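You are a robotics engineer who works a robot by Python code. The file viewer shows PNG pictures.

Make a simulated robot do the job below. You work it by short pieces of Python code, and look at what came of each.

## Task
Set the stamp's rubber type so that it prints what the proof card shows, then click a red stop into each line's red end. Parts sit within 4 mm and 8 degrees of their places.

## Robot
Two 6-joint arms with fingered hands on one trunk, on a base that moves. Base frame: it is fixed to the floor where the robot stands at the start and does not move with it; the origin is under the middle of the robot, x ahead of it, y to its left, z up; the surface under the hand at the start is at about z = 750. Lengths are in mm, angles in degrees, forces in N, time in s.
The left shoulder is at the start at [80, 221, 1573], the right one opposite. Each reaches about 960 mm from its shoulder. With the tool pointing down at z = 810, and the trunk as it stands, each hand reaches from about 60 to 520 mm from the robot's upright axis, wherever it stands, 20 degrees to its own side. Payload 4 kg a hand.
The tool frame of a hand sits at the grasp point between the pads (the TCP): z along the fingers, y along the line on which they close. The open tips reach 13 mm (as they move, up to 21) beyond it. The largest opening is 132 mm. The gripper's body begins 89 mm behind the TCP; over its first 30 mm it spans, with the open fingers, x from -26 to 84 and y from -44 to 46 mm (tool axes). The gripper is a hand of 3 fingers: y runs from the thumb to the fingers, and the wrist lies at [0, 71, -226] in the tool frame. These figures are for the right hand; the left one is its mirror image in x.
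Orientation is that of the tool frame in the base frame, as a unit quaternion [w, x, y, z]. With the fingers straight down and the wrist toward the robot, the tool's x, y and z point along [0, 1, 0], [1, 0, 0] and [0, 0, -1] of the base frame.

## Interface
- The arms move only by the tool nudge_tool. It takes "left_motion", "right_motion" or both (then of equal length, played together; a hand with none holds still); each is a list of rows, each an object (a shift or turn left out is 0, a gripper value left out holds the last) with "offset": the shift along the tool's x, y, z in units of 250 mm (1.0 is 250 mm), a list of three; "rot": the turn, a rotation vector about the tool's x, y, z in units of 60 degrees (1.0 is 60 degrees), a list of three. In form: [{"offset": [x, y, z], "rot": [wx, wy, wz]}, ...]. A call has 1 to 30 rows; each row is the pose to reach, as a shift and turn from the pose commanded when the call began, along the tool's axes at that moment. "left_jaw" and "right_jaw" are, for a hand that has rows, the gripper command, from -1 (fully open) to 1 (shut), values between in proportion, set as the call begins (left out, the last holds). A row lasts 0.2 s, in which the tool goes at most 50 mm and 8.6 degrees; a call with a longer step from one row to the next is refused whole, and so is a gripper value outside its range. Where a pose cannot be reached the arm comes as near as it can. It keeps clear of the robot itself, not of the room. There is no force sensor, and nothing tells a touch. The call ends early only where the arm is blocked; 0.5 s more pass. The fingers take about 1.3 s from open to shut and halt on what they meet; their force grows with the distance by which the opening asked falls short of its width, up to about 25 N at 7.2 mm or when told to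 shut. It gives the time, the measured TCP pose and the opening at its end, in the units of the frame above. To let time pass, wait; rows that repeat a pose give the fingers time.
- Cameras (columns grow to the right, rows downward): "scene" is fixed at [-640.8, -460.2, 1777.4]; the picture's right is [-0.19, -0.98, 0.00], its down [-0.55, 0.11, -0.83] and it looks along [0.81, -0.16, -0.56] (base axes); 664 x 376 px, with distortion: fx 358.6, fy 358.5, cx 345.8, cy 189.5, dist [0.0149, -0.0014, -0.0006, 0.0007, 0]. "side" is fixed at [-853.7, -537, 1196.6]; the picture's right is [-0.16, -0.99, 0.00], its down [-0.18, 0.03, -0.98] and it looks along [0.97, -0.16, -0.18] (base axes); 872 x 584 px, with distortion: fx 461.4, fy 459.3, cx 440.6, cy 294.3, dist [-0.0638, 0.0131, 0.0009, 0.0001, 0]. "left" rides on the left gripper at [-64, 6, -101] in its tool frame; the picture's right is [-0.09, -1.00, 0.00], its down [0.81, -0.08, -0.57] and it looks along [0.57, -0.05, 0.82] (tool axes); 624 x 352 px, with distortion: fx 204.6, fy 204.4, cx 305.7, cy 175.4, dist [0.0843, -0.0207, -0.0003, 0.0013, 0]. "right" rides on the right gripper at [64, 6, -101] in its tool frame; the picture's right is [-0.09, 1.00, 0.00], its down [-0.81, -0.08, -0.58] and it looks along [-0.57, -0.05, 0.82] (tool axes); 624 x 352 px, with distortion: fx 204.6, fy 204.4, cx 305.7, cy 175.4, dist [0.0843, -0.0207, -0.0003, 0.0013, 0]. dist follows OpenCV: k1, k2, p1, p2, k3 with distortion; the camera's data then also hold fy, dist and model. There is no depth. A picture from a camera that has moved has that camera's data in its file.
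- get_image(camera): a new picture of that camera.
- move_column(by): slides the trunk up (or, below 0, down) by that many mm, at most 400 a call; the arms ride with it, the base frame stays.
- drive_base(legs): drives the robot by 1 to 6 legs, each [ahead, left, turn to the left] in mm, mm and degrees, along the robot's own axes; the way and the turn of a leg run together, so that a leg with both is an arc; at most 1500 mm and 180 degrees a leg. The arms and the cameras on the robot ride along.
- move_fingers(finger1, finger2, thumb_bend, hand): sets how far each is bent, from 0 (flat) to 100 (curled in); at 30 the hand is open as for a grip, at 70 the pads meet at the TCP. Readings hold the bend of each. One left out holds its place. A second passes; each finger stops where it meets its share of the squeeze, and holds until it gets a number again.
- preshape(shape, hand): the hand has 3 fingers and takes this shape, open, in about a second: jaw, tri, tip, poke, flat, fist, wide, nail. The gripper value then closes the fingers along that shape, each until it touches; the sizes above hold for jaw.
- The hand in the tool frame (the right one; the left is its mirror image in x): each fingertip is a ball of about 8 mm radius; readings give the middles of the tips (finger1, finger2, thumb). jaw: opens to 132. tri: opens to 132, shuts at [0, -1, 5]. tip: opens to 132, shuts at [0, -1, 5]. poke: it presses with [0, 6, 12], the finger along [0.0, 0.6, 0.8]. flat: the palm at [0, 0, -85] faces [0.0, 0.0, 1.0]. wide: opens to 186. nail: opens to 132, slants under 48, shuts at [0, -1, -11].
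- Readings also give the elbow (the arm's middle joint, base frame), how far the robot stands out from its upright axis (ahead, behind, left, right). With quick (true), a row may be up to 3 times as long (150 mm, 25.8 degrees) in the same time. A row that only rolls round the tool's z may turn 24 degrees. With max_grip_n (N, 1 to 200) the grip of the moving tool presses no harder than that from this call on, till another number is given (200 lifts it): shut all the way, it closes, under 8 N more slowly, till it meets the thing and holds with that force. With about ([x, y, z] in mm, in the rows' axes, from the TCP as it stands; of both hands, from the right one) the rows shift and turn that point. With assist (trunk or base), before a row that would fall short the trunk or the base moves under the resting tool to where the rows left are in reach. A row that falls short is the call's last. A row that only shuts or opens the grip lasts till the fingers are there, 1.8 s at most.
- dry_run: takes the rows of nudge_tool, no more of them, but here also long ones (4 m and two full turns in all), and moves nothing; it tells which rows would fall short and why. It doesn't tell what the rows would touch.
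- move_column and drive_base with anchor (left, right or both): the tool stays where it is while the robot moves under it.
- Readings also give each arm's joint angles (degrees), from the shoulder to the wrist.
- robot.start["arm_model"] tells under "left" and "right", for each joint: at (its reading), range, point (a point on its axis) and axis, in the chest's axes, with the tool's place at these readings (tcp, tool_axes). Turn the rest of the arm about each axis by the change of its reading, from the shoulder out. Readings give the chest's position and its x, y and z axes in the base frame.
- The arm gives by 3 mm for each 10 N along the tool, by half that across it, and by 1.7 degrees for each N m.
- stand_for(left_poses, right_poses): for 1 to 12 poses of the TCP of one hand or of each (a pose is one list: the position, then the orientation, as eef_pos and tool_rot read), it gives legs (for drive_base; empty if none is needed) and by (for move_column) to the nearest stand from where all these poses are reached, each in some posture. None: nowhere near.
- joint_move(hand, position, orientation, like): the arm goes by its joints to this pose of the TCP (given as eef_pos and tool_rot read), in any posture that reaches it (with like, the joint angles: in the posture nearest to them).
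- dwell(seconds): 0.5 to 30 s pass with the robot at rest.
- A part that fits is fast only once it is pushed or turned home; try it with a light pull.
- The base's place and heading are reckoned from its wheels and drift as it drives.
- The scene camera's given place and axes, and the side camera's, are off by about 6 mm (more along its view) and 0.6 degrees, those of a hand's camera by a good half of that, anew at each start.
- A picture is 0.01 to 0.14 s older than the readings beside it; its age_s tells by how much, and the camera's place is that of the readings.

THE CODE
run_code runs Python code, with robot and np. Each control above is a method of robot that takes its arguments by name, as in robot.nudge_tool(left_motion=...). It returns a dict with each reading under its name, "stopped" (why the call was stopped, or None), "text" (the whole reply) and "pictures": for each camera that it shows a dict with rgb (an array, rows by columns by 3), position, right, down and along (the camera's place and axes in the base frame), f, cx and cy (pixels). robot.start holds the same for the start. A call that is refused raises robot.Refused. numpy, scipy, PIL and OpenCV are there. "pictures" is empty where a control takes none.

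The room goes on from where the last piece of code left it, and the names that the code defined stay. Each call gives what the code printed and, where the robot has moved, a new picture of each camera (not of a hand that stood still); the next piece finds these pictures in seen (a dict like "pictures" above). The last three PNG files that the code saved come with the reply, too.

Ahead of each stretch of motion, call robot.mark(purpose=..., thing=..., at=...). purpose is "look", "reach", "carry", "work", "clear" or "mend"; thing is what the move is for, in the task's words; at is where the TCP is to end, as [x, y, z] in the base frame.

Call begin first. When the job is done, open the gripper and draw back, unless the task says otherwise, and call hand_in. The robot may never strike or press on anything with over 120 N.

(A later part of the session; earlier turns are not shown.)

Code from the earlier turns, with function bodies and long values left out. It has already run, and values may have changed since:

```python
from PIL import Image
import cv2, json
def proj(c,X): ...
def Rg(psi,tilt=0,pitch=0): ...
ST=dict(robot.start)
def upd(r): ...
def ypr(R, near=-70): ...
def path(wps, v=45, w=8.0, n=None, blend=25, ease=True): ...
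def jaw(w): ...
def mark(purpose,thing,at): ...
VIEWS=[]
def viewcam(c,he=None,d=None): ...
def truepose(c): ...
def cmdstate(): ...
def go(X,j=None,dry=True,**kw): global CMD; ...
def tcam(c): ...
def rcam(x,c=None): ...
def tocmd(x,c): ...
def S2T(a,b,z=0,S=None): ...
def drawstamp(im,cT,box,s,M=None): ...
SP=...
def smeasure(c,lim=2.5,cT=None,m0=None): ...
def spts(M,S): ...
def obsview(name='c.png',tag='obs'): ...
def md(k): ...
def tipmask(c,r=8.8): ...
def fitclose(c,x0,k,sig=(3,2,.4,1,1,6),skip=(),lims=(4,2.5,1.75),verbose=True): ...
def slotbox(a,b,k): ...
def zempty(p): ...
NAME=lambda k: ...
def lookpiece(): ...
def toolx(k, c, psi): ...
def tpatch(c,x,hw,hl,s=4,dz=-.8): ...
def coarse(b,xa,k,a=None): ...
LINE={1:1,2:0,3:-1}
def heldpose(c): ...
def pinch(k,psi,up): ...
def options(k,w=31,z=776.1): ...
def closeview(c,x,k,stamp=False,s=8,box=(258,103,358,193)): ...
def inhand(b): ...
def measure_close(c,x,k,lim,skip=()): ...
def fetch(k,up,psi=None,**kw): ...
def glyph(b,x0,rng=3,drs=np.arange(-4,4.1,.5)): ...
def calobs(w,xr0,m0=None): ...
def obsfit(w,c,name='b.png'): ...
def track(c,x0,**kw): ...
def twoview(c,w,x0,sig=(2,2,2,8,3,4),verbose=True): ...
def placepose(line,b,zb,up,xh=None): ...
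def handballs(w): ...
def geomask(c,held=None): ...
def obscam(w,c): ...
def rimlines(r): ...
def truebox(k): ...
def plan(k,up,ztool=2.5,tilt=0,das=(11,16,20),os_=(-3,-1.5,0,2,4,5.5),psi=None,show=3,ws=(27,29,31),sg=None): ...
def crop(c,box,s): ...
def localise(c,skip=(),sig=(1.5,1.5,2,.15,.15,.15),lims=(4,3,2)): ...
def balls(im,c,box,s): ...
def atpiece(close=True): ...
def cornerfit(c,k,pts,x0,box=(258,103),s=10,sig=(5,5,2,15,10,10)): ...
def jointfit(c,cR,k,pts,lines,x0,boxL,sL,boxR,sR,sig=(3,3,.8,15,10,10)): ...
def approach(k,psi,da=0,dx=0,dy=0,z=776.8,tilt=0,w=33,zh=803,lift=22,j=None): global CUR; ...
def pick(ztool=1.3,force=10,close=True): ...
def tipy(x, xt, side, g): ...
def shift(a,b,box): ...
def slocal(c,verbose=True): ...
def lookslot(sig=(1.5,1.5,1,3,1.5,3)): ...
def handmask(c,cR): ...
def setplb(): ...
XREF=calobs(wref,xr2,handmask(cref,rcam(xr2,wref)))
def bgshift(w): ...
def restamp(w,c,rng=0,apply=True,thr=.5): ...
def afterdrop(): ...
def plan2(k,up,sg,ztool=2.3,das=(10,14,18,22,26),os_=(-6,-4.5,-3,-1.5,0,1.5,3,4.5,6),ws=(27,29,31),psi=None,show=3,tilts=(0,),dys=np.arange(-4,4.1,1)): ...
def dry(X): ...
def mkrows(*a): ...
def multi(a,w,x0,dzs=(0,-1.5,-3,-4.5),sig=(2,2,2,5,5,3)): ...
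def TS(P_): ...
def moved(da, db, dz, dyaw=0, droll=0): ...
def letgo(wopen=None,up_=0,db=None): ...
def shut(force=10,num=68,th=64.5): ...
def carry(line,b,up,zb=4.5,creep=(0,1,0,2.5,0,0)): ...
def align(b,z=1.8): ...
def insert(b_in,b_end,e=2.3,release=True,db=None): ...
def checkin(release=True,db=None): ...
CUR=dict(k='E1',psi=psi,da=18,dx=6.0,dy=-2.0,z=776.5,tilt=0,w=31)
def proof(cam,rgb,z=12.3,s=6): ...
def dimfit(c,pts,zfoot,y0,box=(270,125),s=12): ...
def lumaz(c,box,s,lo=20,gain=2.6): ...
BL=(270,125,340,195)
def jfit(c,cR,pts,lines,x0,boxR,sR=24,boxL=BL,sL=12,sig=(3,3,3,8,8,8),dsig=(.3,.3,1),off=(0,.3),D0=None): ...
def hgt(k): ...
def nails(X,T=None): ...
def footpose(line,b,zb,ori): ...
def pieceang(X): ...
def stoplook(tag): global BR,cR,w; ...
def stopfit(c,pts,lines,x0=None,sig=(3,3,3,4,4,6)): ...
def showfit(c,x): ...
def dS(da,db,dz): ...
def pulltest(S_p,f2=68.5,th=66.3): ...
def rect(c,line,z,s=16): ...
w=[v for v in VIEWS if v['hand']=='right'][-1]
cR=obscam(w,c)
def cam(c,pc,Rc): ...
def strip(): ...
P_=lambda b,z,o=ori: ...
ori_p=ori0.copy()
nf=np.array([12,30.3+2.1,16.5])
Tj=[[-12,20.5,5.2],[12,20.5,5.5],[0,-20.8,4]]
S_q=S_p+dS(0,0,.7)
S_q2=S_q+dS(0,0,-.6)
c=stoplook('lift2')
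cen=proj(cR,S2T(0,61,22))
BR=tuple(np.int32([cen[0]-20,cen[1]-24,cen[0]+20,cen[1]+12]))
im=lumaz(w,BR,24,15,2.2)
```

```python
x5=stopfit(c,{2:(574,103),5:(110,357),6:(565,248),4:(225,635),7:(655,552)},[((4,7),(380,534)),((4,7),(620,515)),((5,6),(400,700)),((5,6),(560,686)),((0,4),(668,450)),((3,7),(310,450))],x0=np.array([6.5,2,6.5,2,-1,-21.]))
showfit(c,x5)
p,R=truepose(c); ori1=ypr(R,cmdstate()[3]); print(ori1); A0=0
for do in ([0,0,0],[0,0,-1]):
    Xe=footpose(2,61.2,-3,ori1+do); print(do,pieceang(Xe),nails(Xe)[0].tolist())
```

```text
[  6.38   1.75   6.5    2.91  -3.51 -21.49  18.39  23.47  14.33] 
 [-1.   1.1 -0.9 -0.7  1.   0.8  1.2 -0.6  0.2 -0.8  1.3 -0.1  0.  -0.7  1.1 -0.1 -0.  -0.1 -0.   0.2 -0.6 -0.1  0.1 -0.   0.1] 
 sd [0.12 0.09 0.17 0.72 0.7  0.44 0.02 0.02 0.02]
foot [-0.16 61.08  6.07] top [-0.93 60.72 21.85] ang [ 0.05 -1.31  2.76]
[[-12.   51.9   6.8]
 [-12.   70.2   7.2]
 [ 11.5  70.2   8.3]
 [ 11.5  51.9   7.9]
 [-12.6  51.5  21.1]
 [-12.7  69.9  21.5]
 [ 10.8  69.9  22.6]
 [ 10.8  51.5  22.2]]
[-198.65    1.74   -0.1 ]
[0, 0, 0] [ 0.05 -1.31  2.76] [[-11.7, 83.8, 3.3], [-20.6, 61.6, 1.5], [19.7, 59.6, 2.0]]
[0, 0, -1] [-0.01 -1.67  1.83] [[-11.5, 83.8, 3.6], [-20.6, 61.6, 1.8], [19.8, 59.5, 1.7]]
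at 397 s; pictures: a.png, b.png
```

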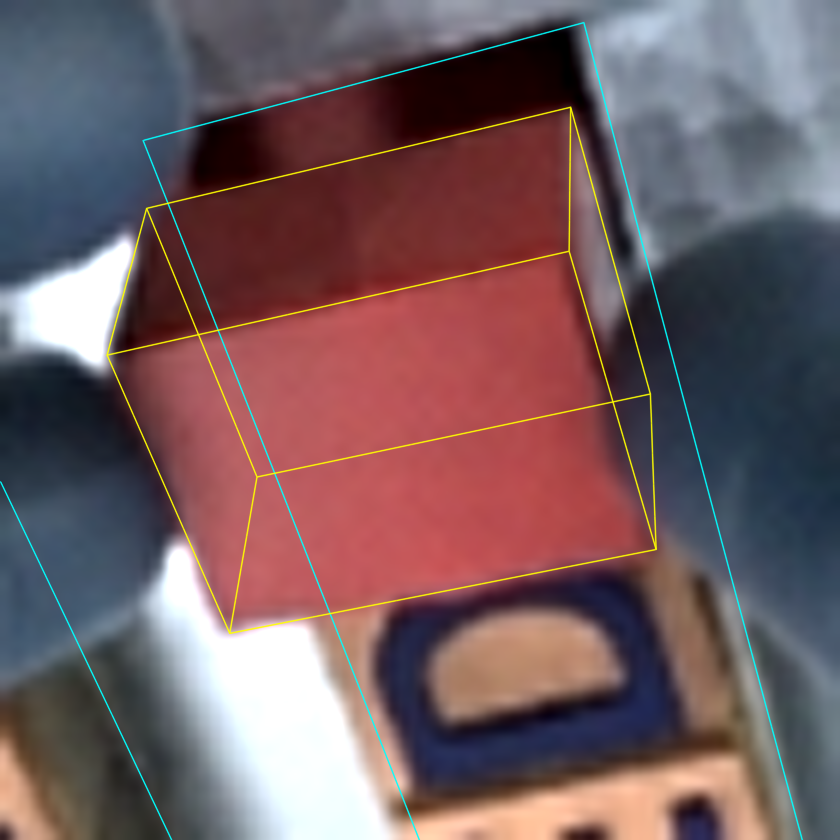

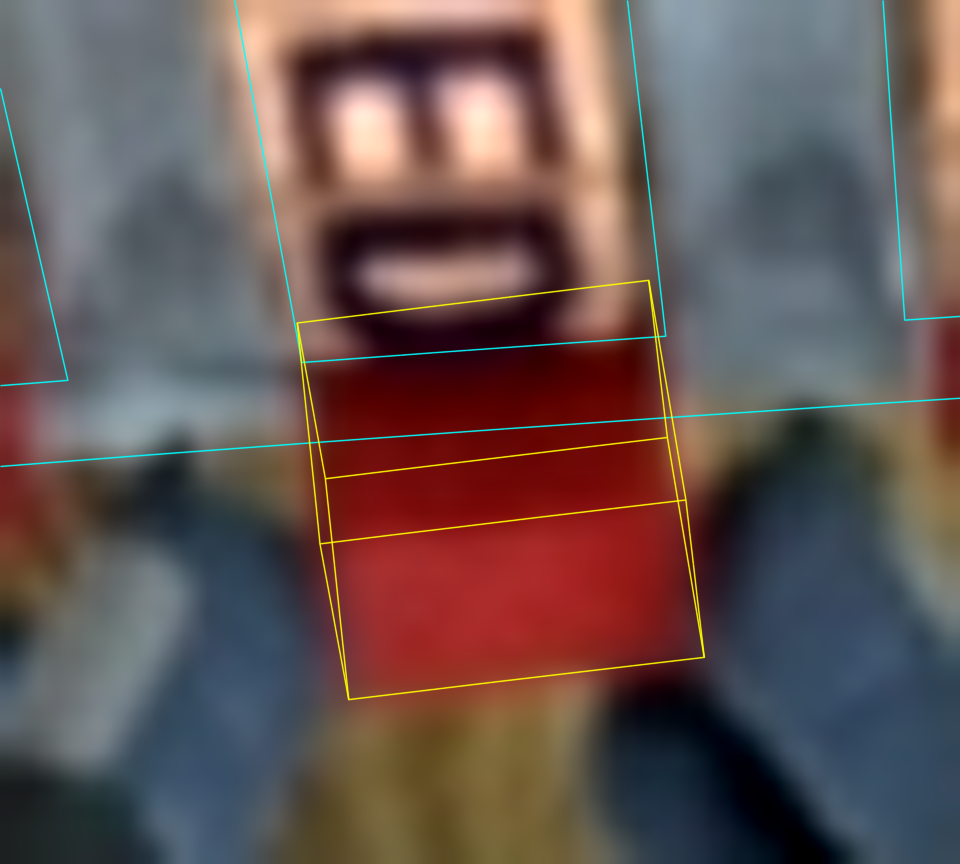

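```python
A0=-.2; ori=ori1+[0,.3,-1]
mark('mend','red stop back into the red end of line 2',footpose(2,61.2,-3.2,ori))
P_=lambda b,z,o=ori:tocmd(footpose(2,b,z,o),c)
Xs=np.array([P_(61.2,4),P_(61.2,.8),P_(61.2,-2.2),P_(61.2,-3.9)]); print(Xs-cmdstate())
go(Xs); a=stoplook('in'); f,an=heldpose(a); print(f,an+[180,0,0])
```

```text
[[  0.36   0.1   -2.12  -0.     0.3   -1.  ]
 [  0.36   0.1   -5.32  -0.     0.3   -1.  ]
 [  0.36   0.1   -8.32  -0.     0.3   -1.  ]
 [  0.36   0.1  -10.02  -0.     0.3   -1.  ]]
t 398.5 rows 4 margin 33 read-cmd [ 0.1 -1.6  0.7  0.1  0.  -0. ] open 24.1 chest 1538.3
stamp shift [-0.02 -0.13 -0.02] edges 21 rms 0.14 bg [ 0.   -0.25] 
true-cmd [ 1.4 -0.2  1.5] tips [[-11.3, 19.8, 4.5], [12.6, 20.0, 7.0], [-0.3, -16.3, 4.0]] [63.0, 62.0, 65.0] nails [[-12.1, 84.2, 3.7], [-21.1, 62.0, 2.0], [19.3, 59.9, 1.7]]
[-0.58 61.6  -2.91] [-0.08 -1.49  1.52]
at 398 s; pictures: scene, left, side, a.png, b.png
```

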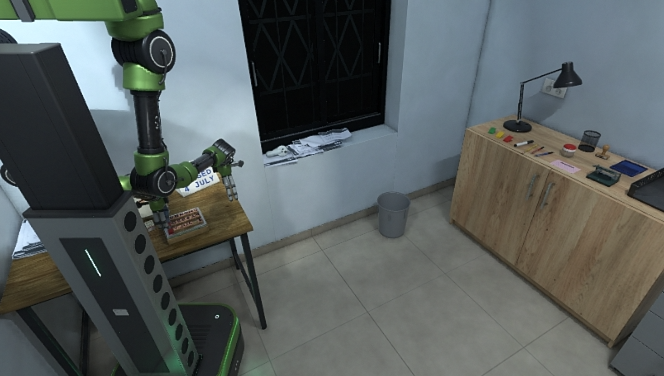

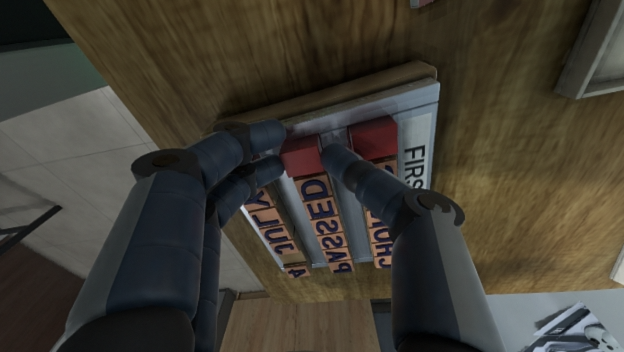

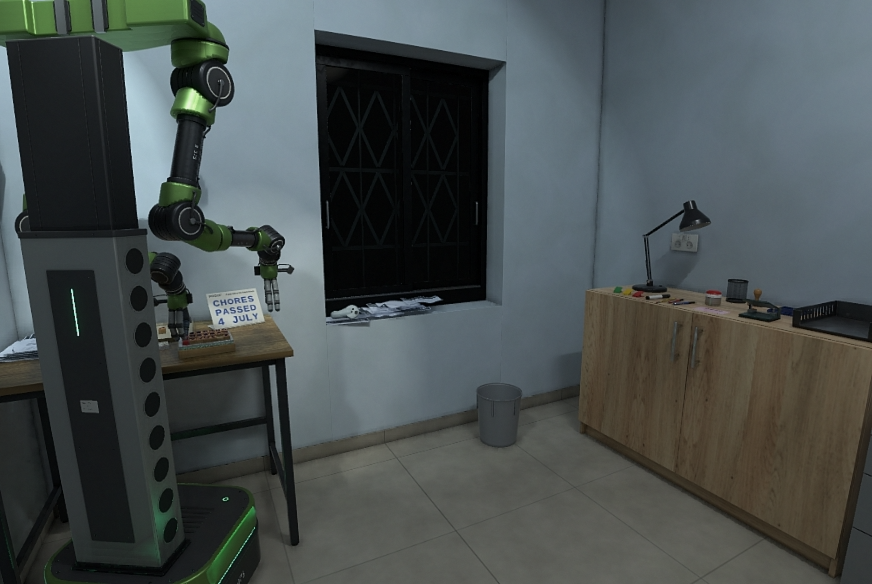

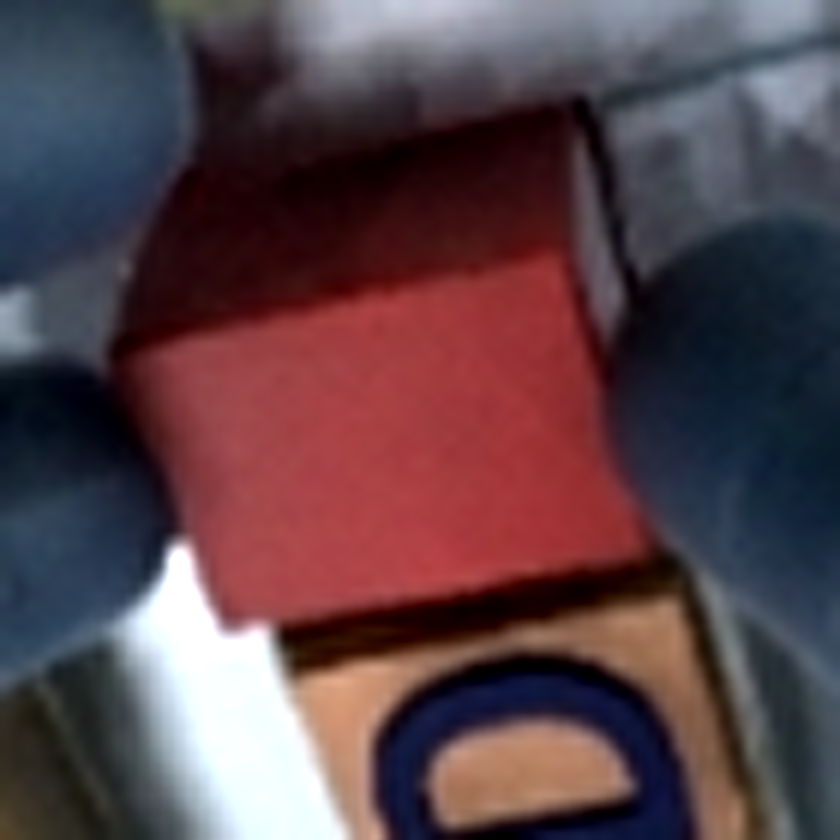

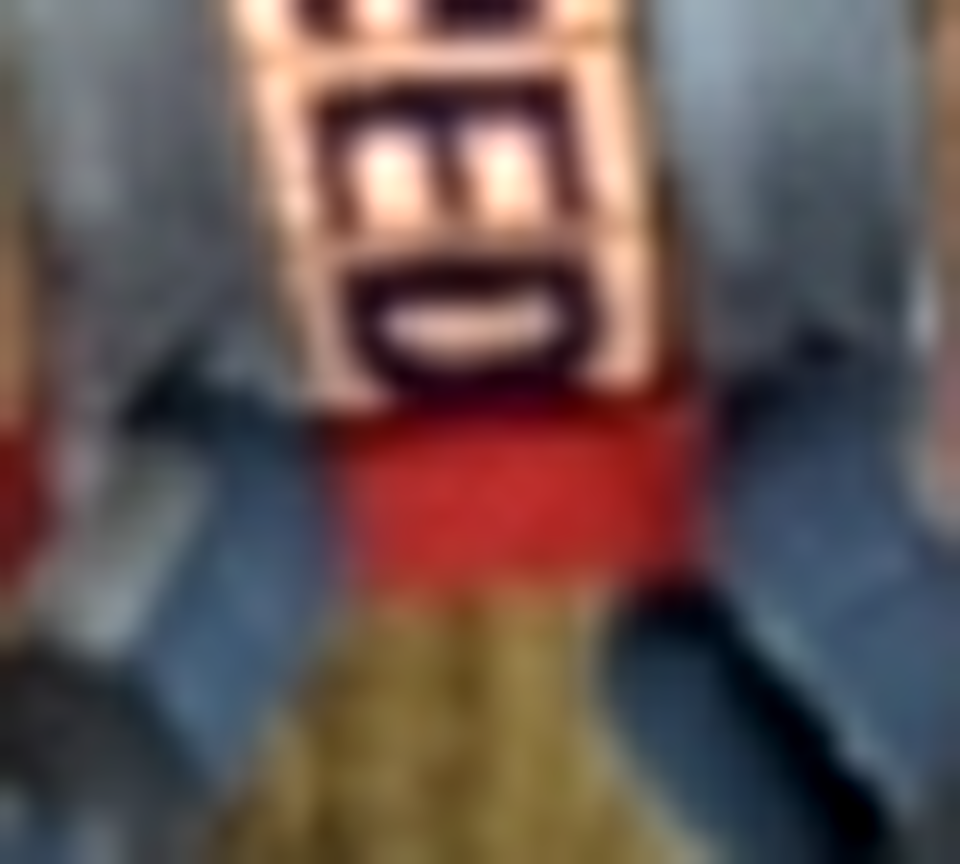

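```python
S_in=cmdstate().copy(); CUR['in']=a
upd(robot.move_fingers(hand='left',finger2=61.3,thumb_bend=63.5))
r=stoplook('rel')
```

```text
stamp shift [-0.05  0.04 -0.02] edges 21 rms 0.15 bg [-0.12 -0.38] 
true-cmd [ 1.  -0.2  1.2] tips [[-11.3, 19.8, 4.5], [12.0, 20.5, 6.4], [0.2, -20.9, 4.4]] [63.0, 61.0, 63.0] nails [[-12.4, 84.3, 3.4], [-21.7, 62.9, 2.3], [22.9, 57.8, 1.0]]
at 400 s; pictures: scene, left, side, a.png, b.png
```

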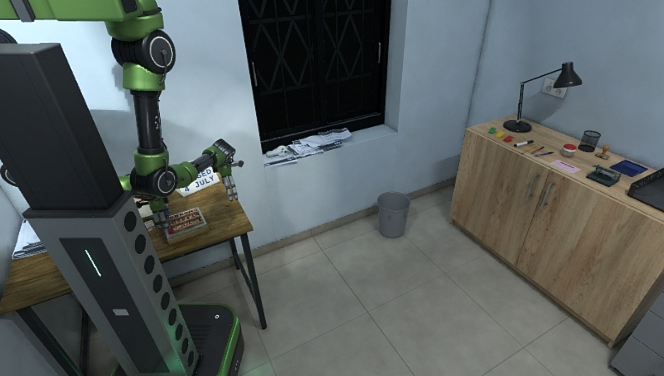

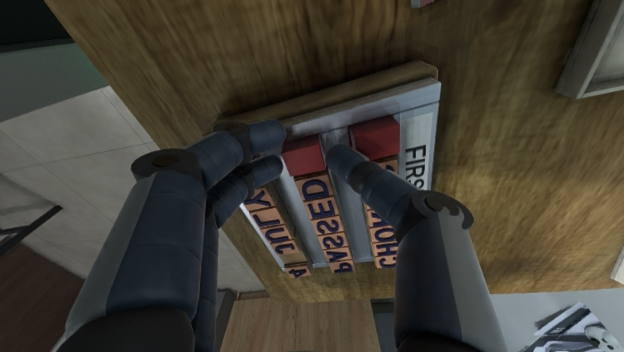

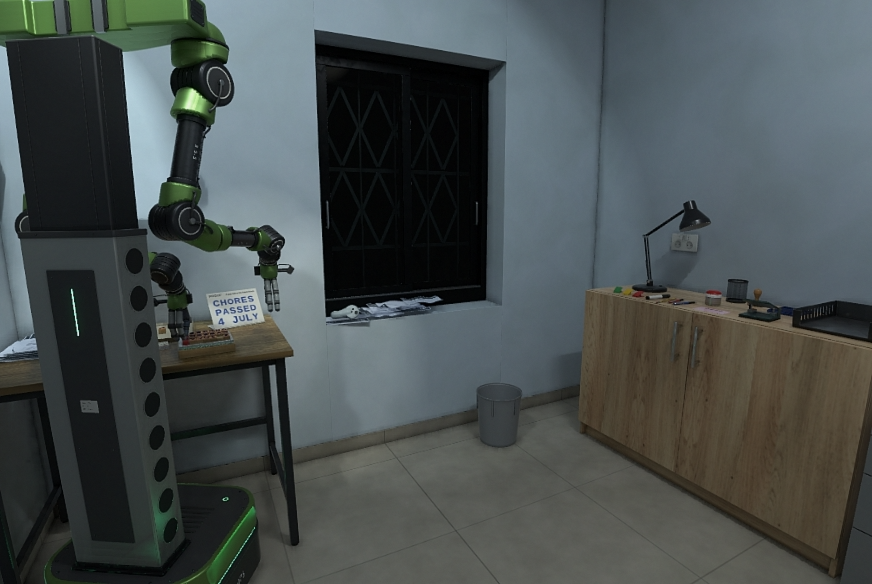

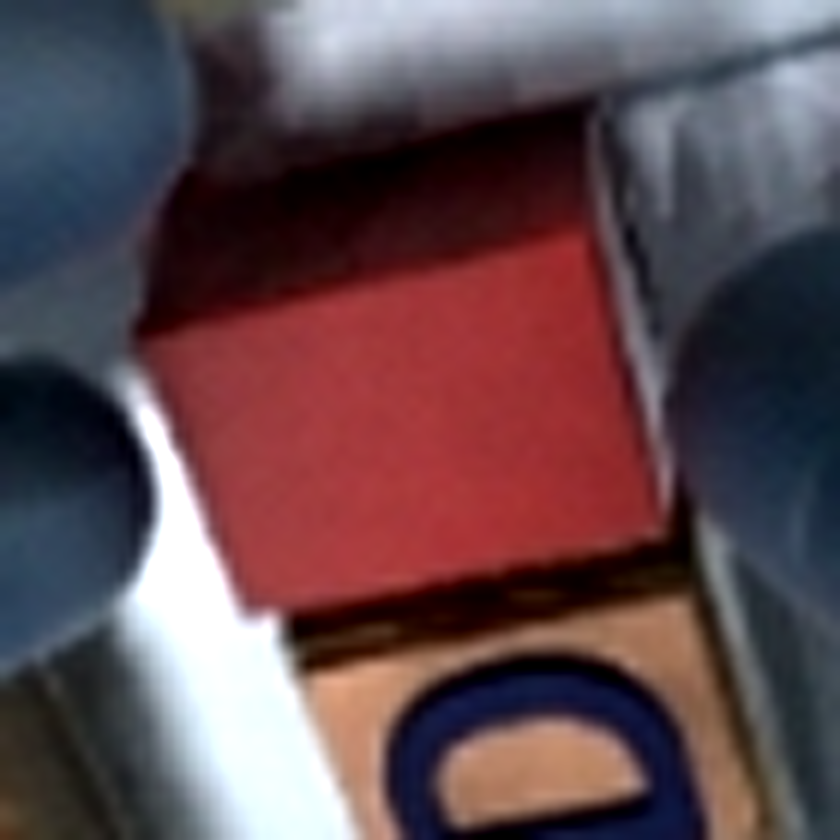

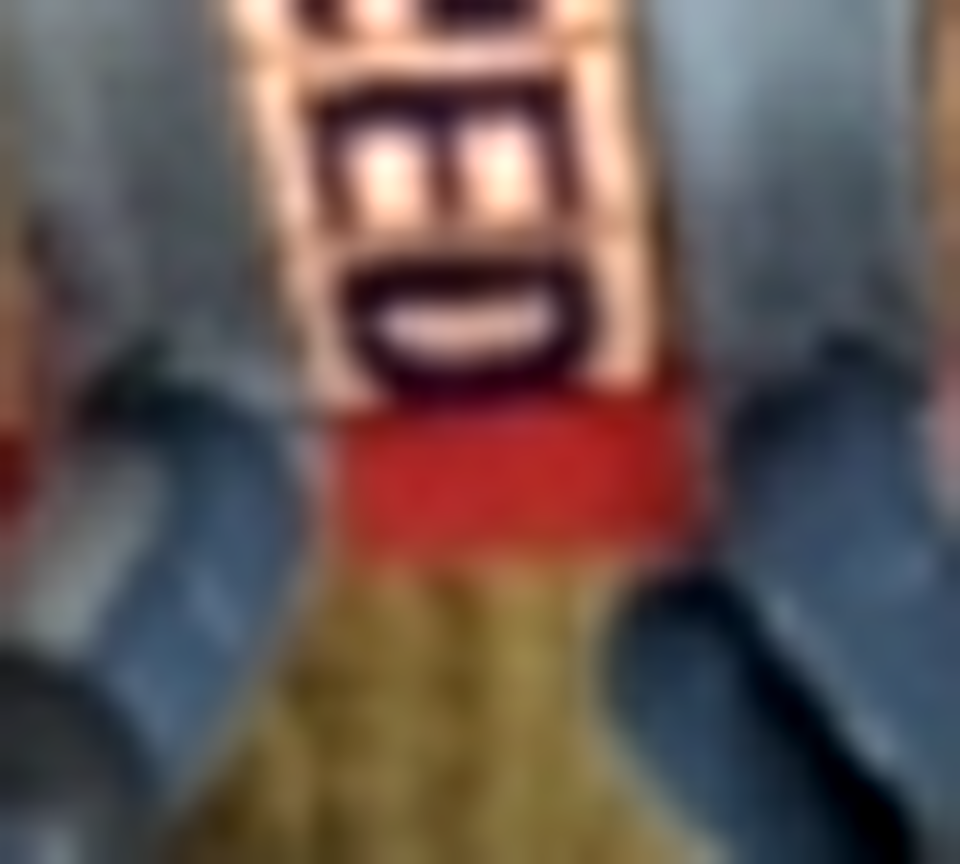

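```python
Xp=np.r_[S2T(-.6,61.6,11.2)-Rg(*ori_p)@nf,ori_p]
S_c=tocmd(Xp,r); s0=cmdstate(); print(S_c-s0)
mark('work','press the red stop home in line 2',Xp+[0,0,-2,0,0,0])
up1=s0+[0,0,11.3,0,0,0]; up1[3:]=(s0[3:]+S_c[3:])/2
go(np.array([s0+(up1-s0)*.45,up1]),dry=False)
X=path([up1,np.r_[up1[:2]+(S_c-up1)[:2]*.25,S_c[2]+5,S_c[3:],9],np.r_[S_c+dS(0,0,4.5),13],np.r_[S_c+dS(0,0,-10),4]]); print((X-S_c)[:,:3].round(1))
go(X,j=jaw(44),max_grip_n=10); pr=stoplook('press')
```

```text
[31.68 -3.84  8.31  0.07 -0.31  0.83]
t 400.9 rows 2 margin 33 read-cmd [ 0.2 -0.5  0.5 -0.1  0.3  0.3] open 27.3 chest 1538.3
[[-27.5   3.3   3.9]
 [-18.2   2.2   4.7]
 [ -7.1   0.9   4.4]
 [ -0.9   0.1   2.5]
 [ -0.    0.   -1. ]
 [  0.    0.   -4.7]
 [  0.    0.   -8.1]
 [  0.    0.  -10. ]]
t 403.0 rows 8 margin 33 read-cmd [ 1.1  0.9  6.5 -0.1  0.2 -0.4] open 44.0 chest 1538.6
stamp shift [-0.03 -0.21  0.04] edges 19 rms 0.13 bg [-0.25 -0.75] 
true-cmd [1.7 0.3 6.5] tips [[-11.3, 30.4, 4.9], [12.2, 28.2, 2.7], [0.2, -31.4, 4.3]] [57.0, 58.0, 57.0] nails [[10.0, 83.3, 6.7], [3.4, 60.7, 9.6], [64.9, 48.9, 4.6]]
at 403 s; pictures: scene, left, side, a.png, b.png
```

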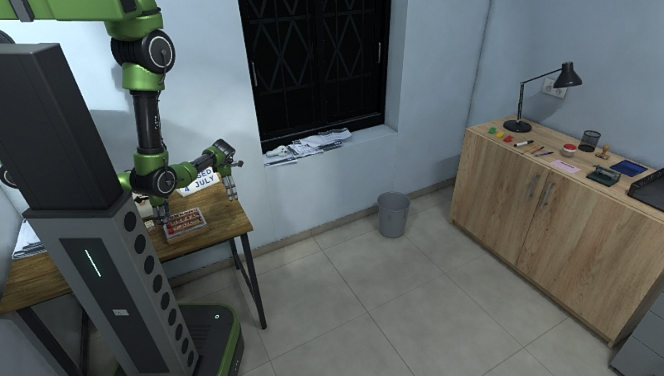

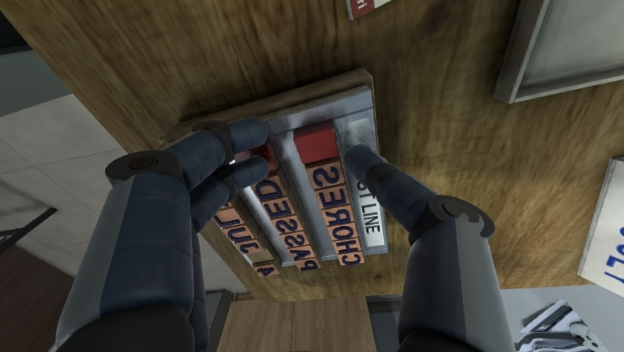

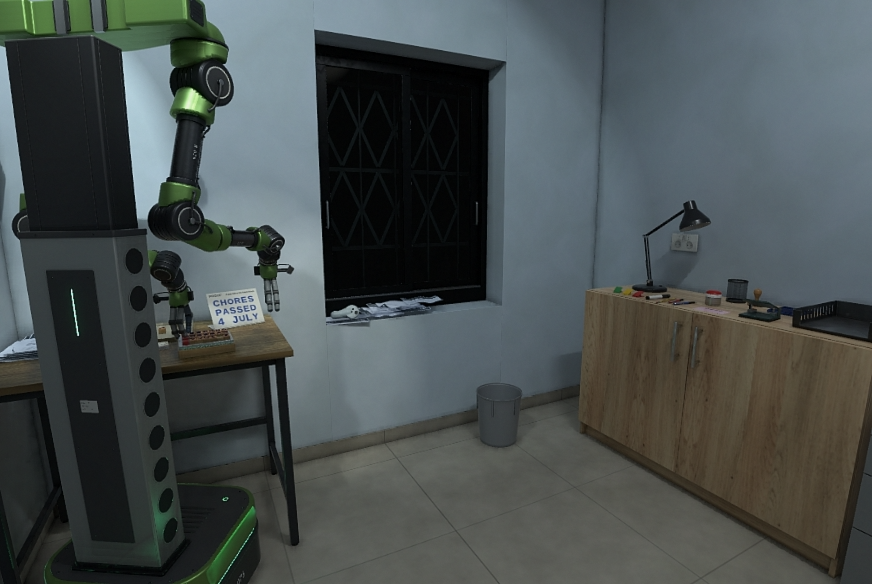

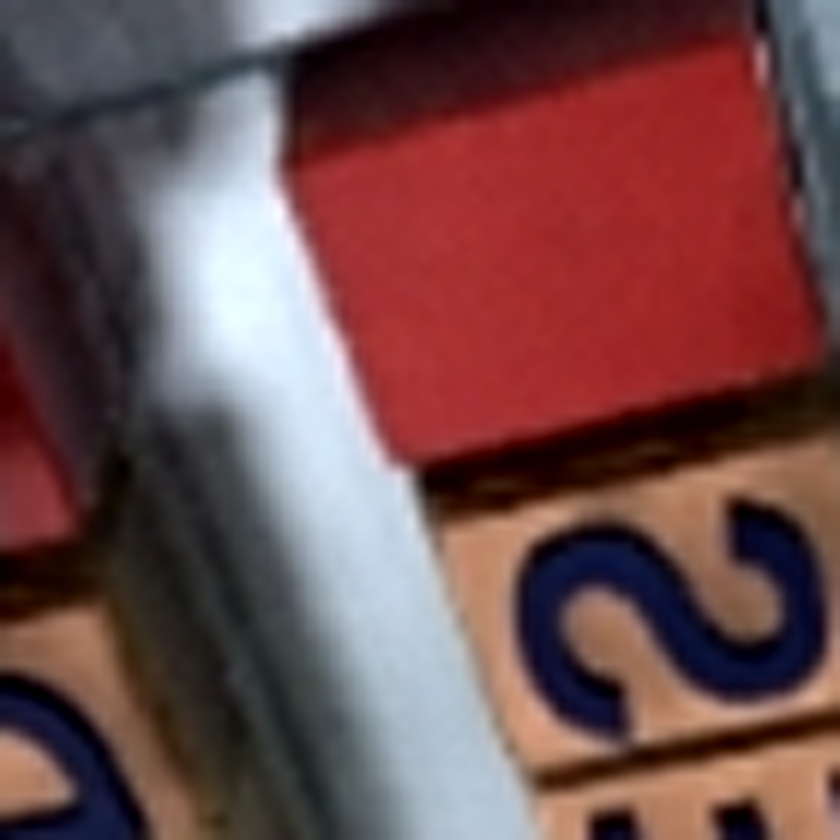

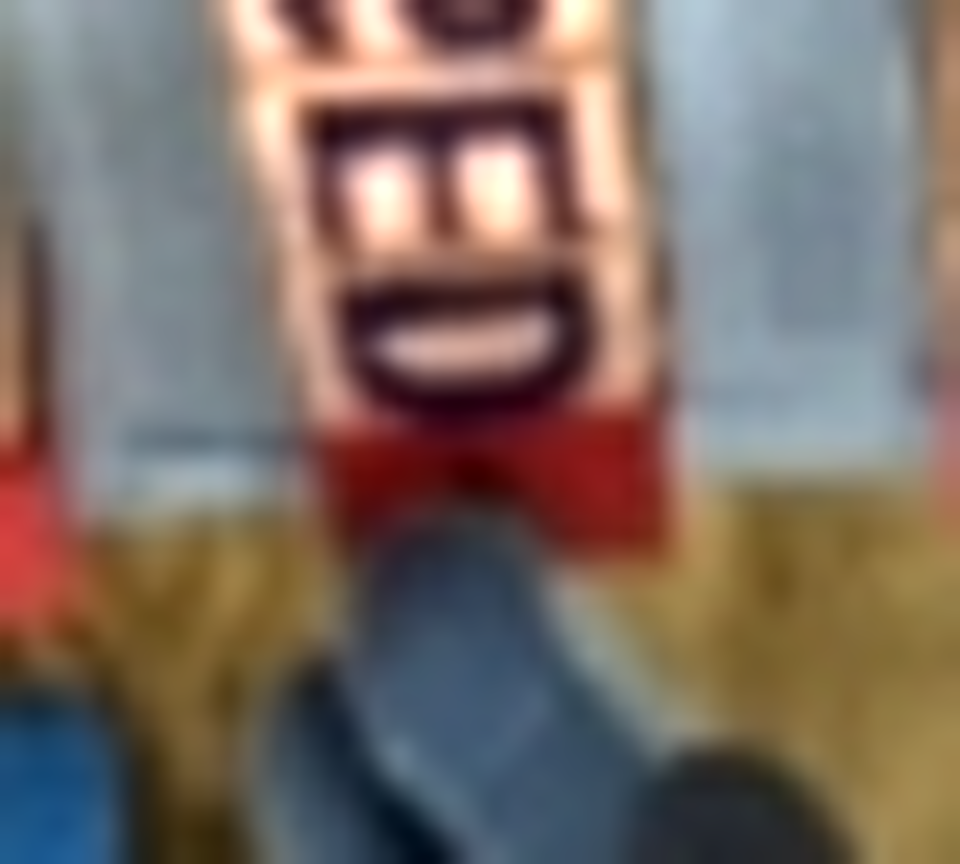

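```python
i0=[j for j,v in enumerate(VIEWS) if v['tag']=='afterr3'][-1]
L_=[(j,v) for j,v in enumerate(VIEWS) if j>=i0 and v['hand']=='left']; print([(j,v['tag']) for j,v in L_])
ims=[];ims2=[]
for j,v in L_:
    if v['tag'][:-2] not in ('after','prepull','rel','press','lift2'): continue
    cm=tcam(v); 
    # crop about line 1's stop in the raw picture
    cen=proj(viewcam(v),S2T(SP['pitch'],61,6)); s=5
    gx,gy=np.meshgrid(cen[0]+np.arange(-32,32,1/s),cen[1]+np.arange(-30,40,1/s))
    im=np.uint8(np.clip((cv2.remap(np.asarray(v['rgb']).astype(np.float32),gx.astype(np.float32),gy.astype(np.float32),cv2.INTER_CUBIC)-5)*2.0,0,255)); cv2.putText(im,f"{j} {v['tag']}",(3,14),0,.5,(255,255,0)); ims.append(im)
    o=VIEWS[j+1]; cm=rcam(XREF,o); sh=bgshift(o); cm['cx']+=sh[0]; cm['cy']+=sh[1]; cen=proj(cm,S2T(SP['pitch'],61,10)); s=11
    gx,gy=np.meshgrid(cen[0]+np.arange(-14,14,1/s),cen[1]+np.arange(-14,10,1/s))
    im=np.uint8(np.clip((cv2.remap(np.asarray(o['rgb']).astype(np.float32),gx.astype(np.float32),gy.astype(np.float32),cv2.INTER_CUBIC)-10)*2.2,0,255))
    q=[(proj(cm,S2T(SP['pitch']+a_,70.6,9.8))-cen+[14,14])*s for a_ in (-16,16)]
    cv2.line(im,tuple(np.int32(q[0])),tuple(np.int32(q[1])),(0,255,0),1); cv2.putText(im,f"{j} {v['tag']}",(3,14),0,.5,(255,255,0)); ims2.append(im)
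def tile(ims,n=4):
    while len(ims)%n: ims.append(ims[0]*0)
    return np.vstack([np.hstack(ims[i:i+n]) for i in range(0,len(ims),n)])
Image.fromarray(tile(ims)).save('a.png'); Image.fromarray(tile(ims2)).save('b.png')
```

```text
[(278, 'afterr3'), (280, 'prepullr2'), (282, 'pinchr2'), (284, 'pullr2'), (286, 'lift1r2'), (288, 'lift2r2'), (290, 'inr2'), (292, 'relr2'), (294, 'pressr2'), (296, 'prepullr2'), (298, 'pinchr2'), (300, 'pullr2'), (302, 'prepullr2'), (304, 'pinchr2'), (306, 'afterr2'), (308, 'softr2'), (310, 'lift2r2'), (312, 'inr2'), (314, 'relr2'), (316, 'pressr2')]
at 403 s; pictures: a.png, b.png
```

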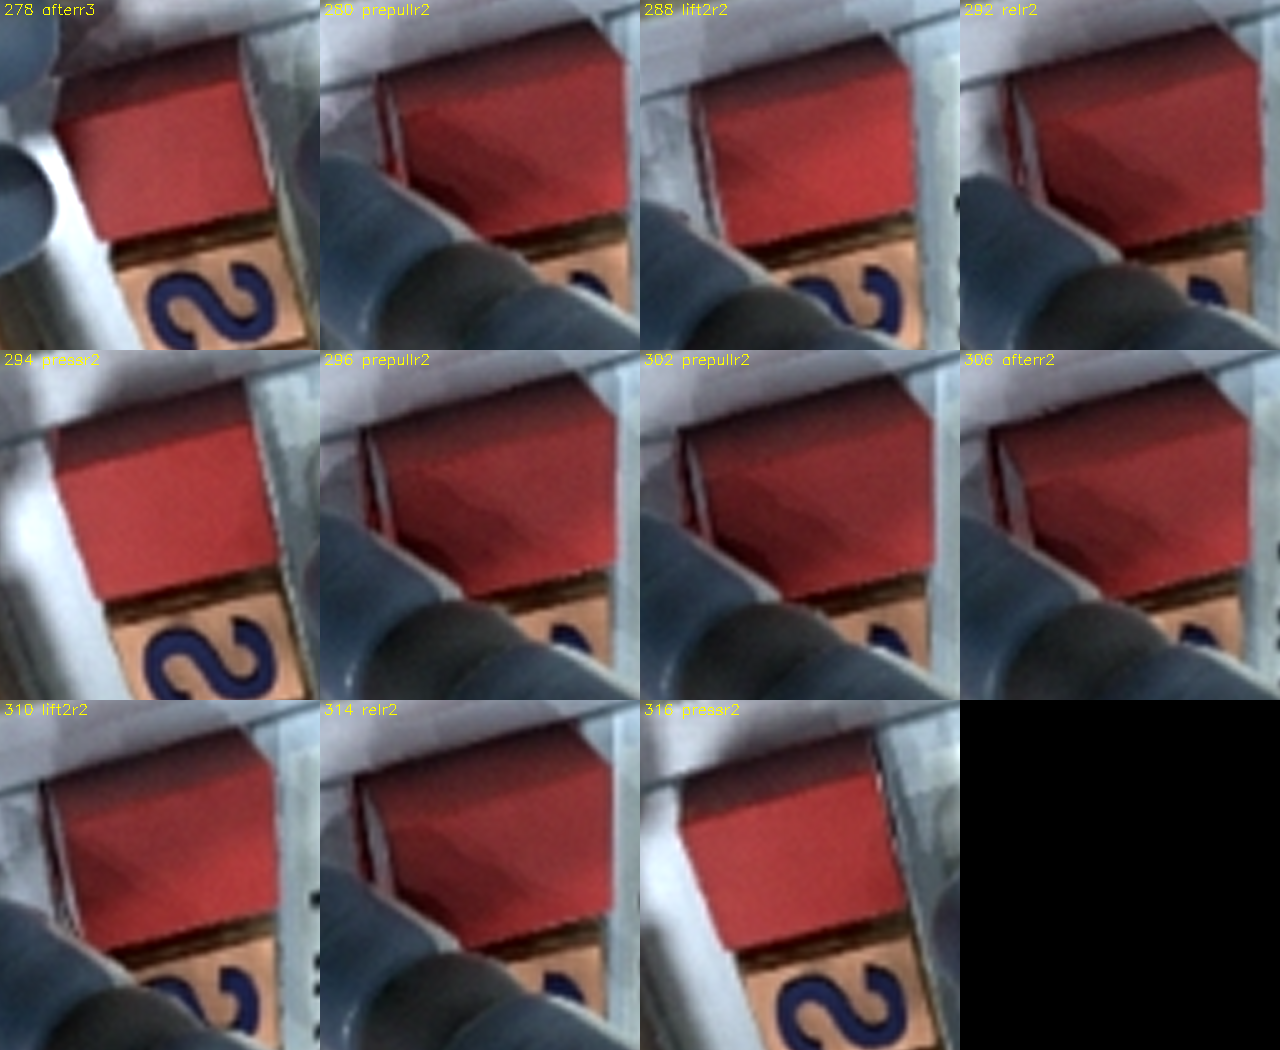

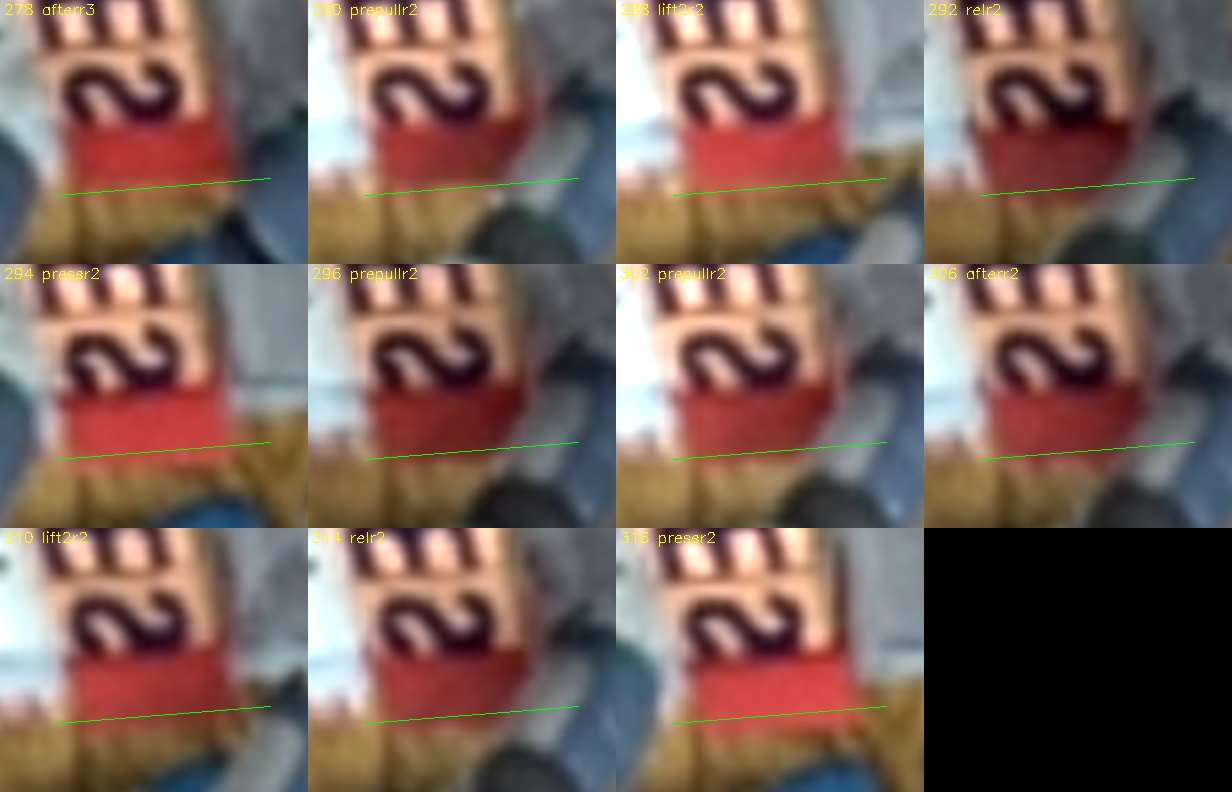

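```python
def obscrop(o,ln,txt,s=8):
    cm=rcam(XREF,o); sh=bgshift(o); cm['cx']+=sh[0]; cm['cy']+=sh[1]; cen=proj(cm,S2T(LINE[ln]*SP['pitch'],61,10))
    gx,gy=np.meshgrid(cen[0]+np.arange(-13,13,1/s),cen[1]+np.arange(-12,10,1/s))
    im=np.uint8(np.clip((cv2.remap(np.asarray(o['rgb']).astype(np.float32),gx.astype(np.float32),gy.astype(np.float32),cv2.INTER_CUBIC)-10)*2.2,0,255))
    q=[(proj(cm,S2T(LINE[ln]*SP['pitch']+a_,70.6,9.8))-cen+[13,12])*s for a_ in (-16,16)]
    cv2.line(im,tuple(np.int32(q[0])),tuple(np.int32(q[1])),(0,255,0),1); cv2.putText(im,txt,(3,14),0,.5,(255,255,0)); return im
i1=[j for j,v in enumerate(VIEWS) if v['tag']=='relr1'][-1]
O_=[(j,v) for j,v in enumerate(VIEWS) if j>i1 and v['hand']=='right']; print(len(O_))
sel=[O_[0]]+[x for x in O_[7:]]
ims=[obscrop(o,3,f"{j-1} {VIEWS[j-1]['tag']}") for j,o in sel]
Image.fromarray(tile(ims[:21],7)).save('a.png'); Image.fromarray(tile(ims[21:],7)).save('b.png')
```

```text
45
at 403 s; pictures: a.png, b.png
```

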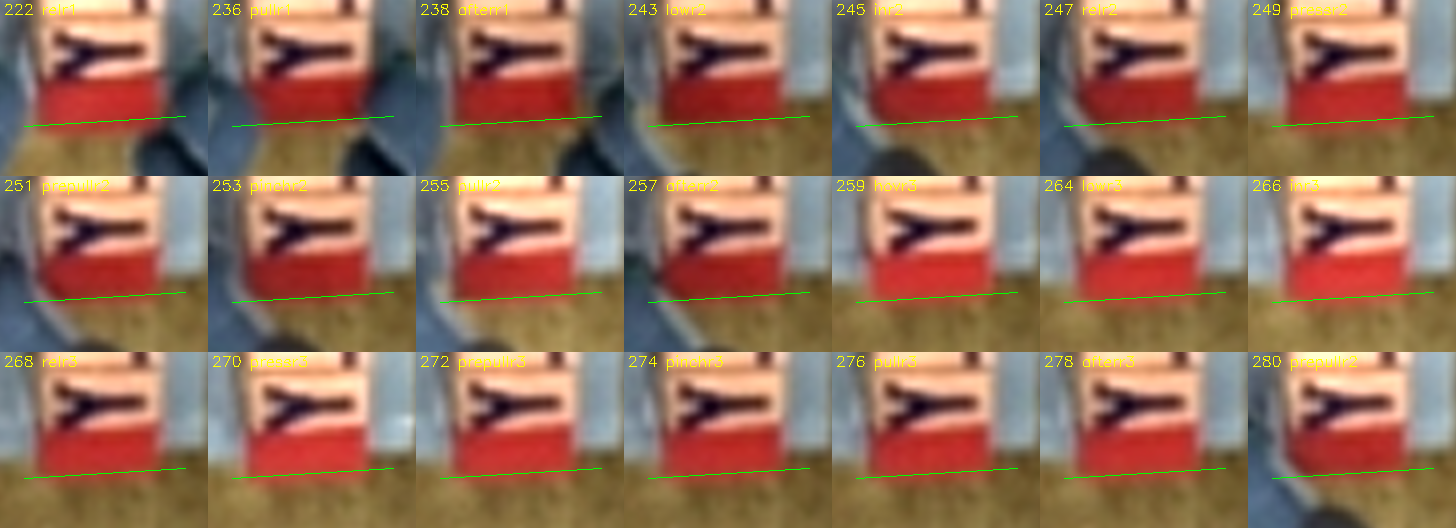

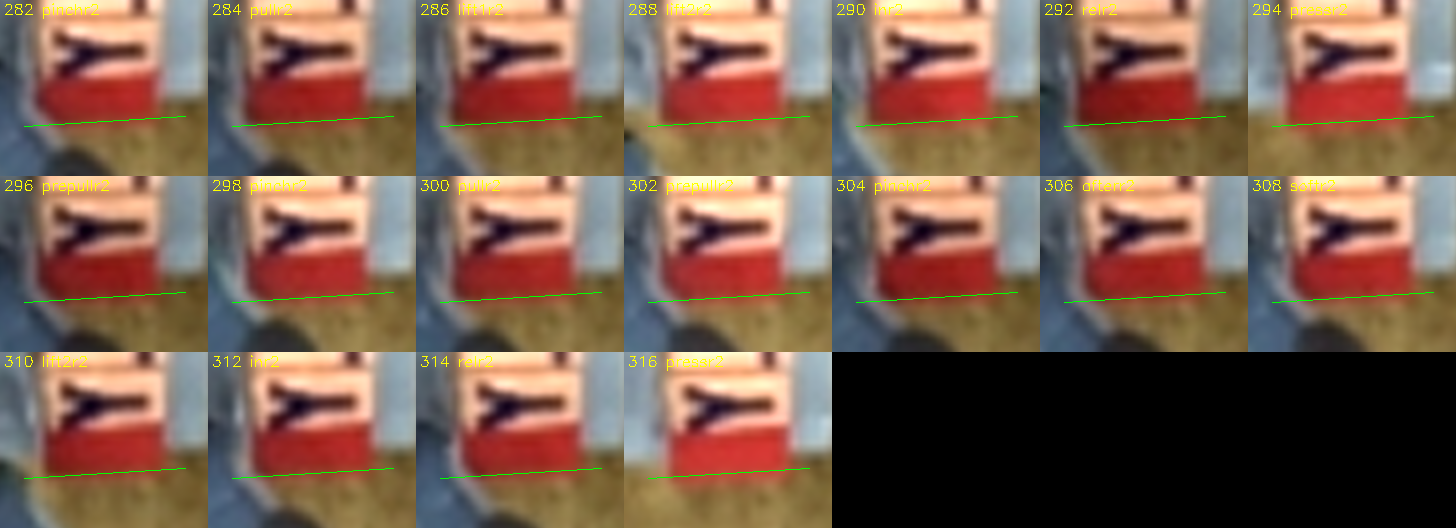

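```python
def stopheight(o,ln,ref,s=8):
    cm=rcam(XREF,o); cen=proj(cm,S2T(LINE[ln]*SP['pitch'],61,10))
    def crop(v,x0,x1,y0,y1,d=(0,0)):
        gx,gy=np.meshgrid(cen[0]+d[0]+np.arange(x0,x1,1/s),cen[1]+d[1]+np.arange(y0,y1,1/s)); return cv2.remap(np.asarray(v['rgb']).astype(np.float32),gx.astype(np.float32),gy.astype(np.float32),cv2.INTER_CUBIC)
    T=crop(ref,-7,4,-17,-5)[...,0]; B=crop(o,-9,6,-19,-3)[...,0]; M_=cv2.matchTemplate(B,T,cv2.TM_CCOEFF_NORMED); i,j=np.unravel_index(M_.argmax(),M_.shape); d=(j/s-2,i/s-2)
    I=crop(o,-3,4,-1,8,d); f=((I[...,0]-I[...,1])/(I.sum(-1)+15)).mean(1); hi=f[:12].mean(); lo=f[-12:].mean()
    return (np.clip((f-lo)/(hi-lo),0,1).sum()/s-1)/.58, M_.max()
for ln,reft in ((3,'afterr1'),(2,'hovr3'),(1,'afterr3')):
    jr=[j for j,v in enumerate(VIEWS) if v['tag']==reft][-1]; ref=[v for v in VIEWS[jr:] if v['hand']=='right'][0]; h0=stopheight(ref,ln,ref)[0]
    st={3:'relr1',2:'relr2',1:'relr3'}[ln]; js=[j for j,v in enumerate(VIEWS) if v['tag']==st][0]
    print('line',ln,' '.join(f"{j-1}{VIEWS[j-1]['tag']}:{stopheight(o,ln,ref)[0]-h0:+.1f}" for j,o in O_ if j>js))
    HREF=globals().setdefault('HREF',{}); HREF[ln]=(ref,h0)
```

```text
line 3 222relr1:+1.5 224regripr1:+1.9 226rel2r1:+1.1 228pressr1:-2.8 230press2r1:-2.3 232prepullr1:-0.1 234pinchr1:-0.2 236pullr1:-0.2 238afterr1:+0.0 243lowr2:-0.1 245inr2:-0.2 247relr2:-0.1 249pressr2:+0.1 251prepullr2:-0.3 253pinchr2:-0.1 255pullr2:-0.3 257afterr2:-0.2 259hovr3:+0.3 264lowr3:+0.2 266inr3:+0.3 268relr3:+0.3 270pressr3:+0.2 272prepullr3:+0.1 274pinchr3:+0.4 276pullr3:+0.3 278afterr3:+0.1 280prepullr2:-0.0 282pinchr2:-0.2 284pullr2:-0.2 286lift1r2:-0.2 288lift2r2:-0.2 290inr2:-0.1 292relr2:-0.2 294pressr2:+0.3 296prepullr2:-0.1 298pinchr2:-0.0 300pullr2:-0.3 302prepullr2:-0.1 304pinchr2:-0.1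 306afterr2:-0.1 308softr2:-0.2 310lift2r2:-0.2 312inr2:-0.3 314relr2:-0.0 316pressr2:+0.3
line 2 247relr2:+1.5 249pressr2:-2.3 251prepullr2:+0.3 253pinchr2:+1.2 255pullr2:-0.0 257afterr2:+0.2 259hovr3:+0.5 264lowr3:+0.0 266inr3:+0.2 268relr3:+0.1 270pressr3:+0.6 272prepullr3:+0.1 274pinchr3:-0.0 276pullr3:-0.0 278afterr3:+0.0 280prepullr2:+0.3 282pinchr2:+1.3 284pullr2:+1.6 286lift1r2:+4.0 288lift2r2:+4.5 290inr2:+3.6 292relr2:+1.4 294pressr2:-1.3 296prepullr2:+0.3 298pinchr2:+0.0 300pullr2:-0.0 302prepullr2:+0.2 304pinchr2:+1.3 306afterr2:+1.6 308softr2:+1.5 310lift2r2:+2.3 312inr2:+3.4 314relr2:+1.4 316pressr2:-1.4
line 1 268relr3:+1.1 270pressr3:-2.5 272prepullr3:-0.2 274pinchr3:-0.1 276pullr3:-0.3 278afterr3:+0.0 280prepullr2:-1.0 282pinchr2:-1.4 284pullr2:-1.0 286lift1r2:-0.6 288lift2r2:-0.1 290inr2:-1.0 292relr2:+0.6 294pressr2:+1.3 296prepullr2:-0.5 298pinchr2:+0.1 300pullr2:+0.4 302prepullr2:-0.4 304pinchr2:-0.1 306afterr2:+0.4 308softr2:+0.1 310lift2r2:+1.4 312inr2:-0.0 314relr2:+0.2 316pressr2:+1.7
at 403 s; pictures: none, as the robot has not moved
```

```python
def lowpose(ln,zn=1.0):
    a0=LINE[ln]*SP['pitch']; Xt=np.r_[S2T(a0,61.5,zn)-Rg(*ori_p)@[6,0,17],ori_p]; Xt[:2]+=(S2T(a0-.3,61.5,0)-(Xt[:3]+Rg(*ori_p)@[6,0,5]))[:2]; return Xt
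Xt=lowpose(2); print(*nails(Xt,Tj),sep='\n')
S_p=np.r_[Xt[:3]-[1.5,-.2,1.8],S_c[3:]]; print(S_p-S_c)
mark('work','try the red stop of line 2 with a light pull',Xt)
up1=S_c+dS(0,0,4.5)
go(np.array([S_c+dS(0,0,-2),up1]),dry=False)
X=path([up1,np.r_[S_p+dS(0,0,up1[2]-S_p[2]),15],np.r_[S_p,6]]); print((X-S_p)[:,:3].round(1))
go(X,j=jaw(24.5)); q0=stoplook('prepull')
def heights(o): print('over home',{ln:round(float(stopheight(o,ln,HREF[ln][0])[0]-HREF[ln][1]),1) for ln in (1,2,3)})
heights(w)
```

```text
[[-13.4  85.7   1.4]
 [-22.2  63.3   1.8]
 [ 22.4  58.6   0.7]]
[[-12.8  85.8  12.4]
 [-21.6  63.4  12.8]
 [ 21.3  59.5  13.7]]
[-33.03   4.34  -9.88   0.     0.     0.  ]
t 404.0 rows 2 margin 39 read-cmd [ 0.3 -0.4  1.2  0.1 -0.1  0.2] open 42.6 chest 1536.7
[[25.9 -3.4 14.4]
 [13.  -1.7 14.3]
 [ 2.6 -0.3 12.8]
 [ 0.1 -0.   8.1]
 [ 0.  -0.   2.9]
 [ 0.   0.   0. ]]
t 405.8 rows 6 margin 32 read-cmd [ 0.4 -0.1  0.9  0.1  0.1  0.2] open 23.2 chest 1536.8
stamp shift [ 0.07 -0.04 -0.03] edges 21 rms 0.15 bg [-0.12 -0.38] 
true-cmd [ 1.5 -0.5  2.1] tips [[-11.8, 19.5, 5.6], [12.7, 19.8, 6.2], [0.0, -19.6, 3.9]] [63.0, 62.0, 63.0] nails [[-12.5, 84.8, 1.3], [-21.8, 62.2, 1.4], [21.4, 58.7, 1.2]]
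over home {1: -0.3, 2: 0.2, 3: -0.1}
at 406 s; pictures: scene, left, side, a.png, b.png
```

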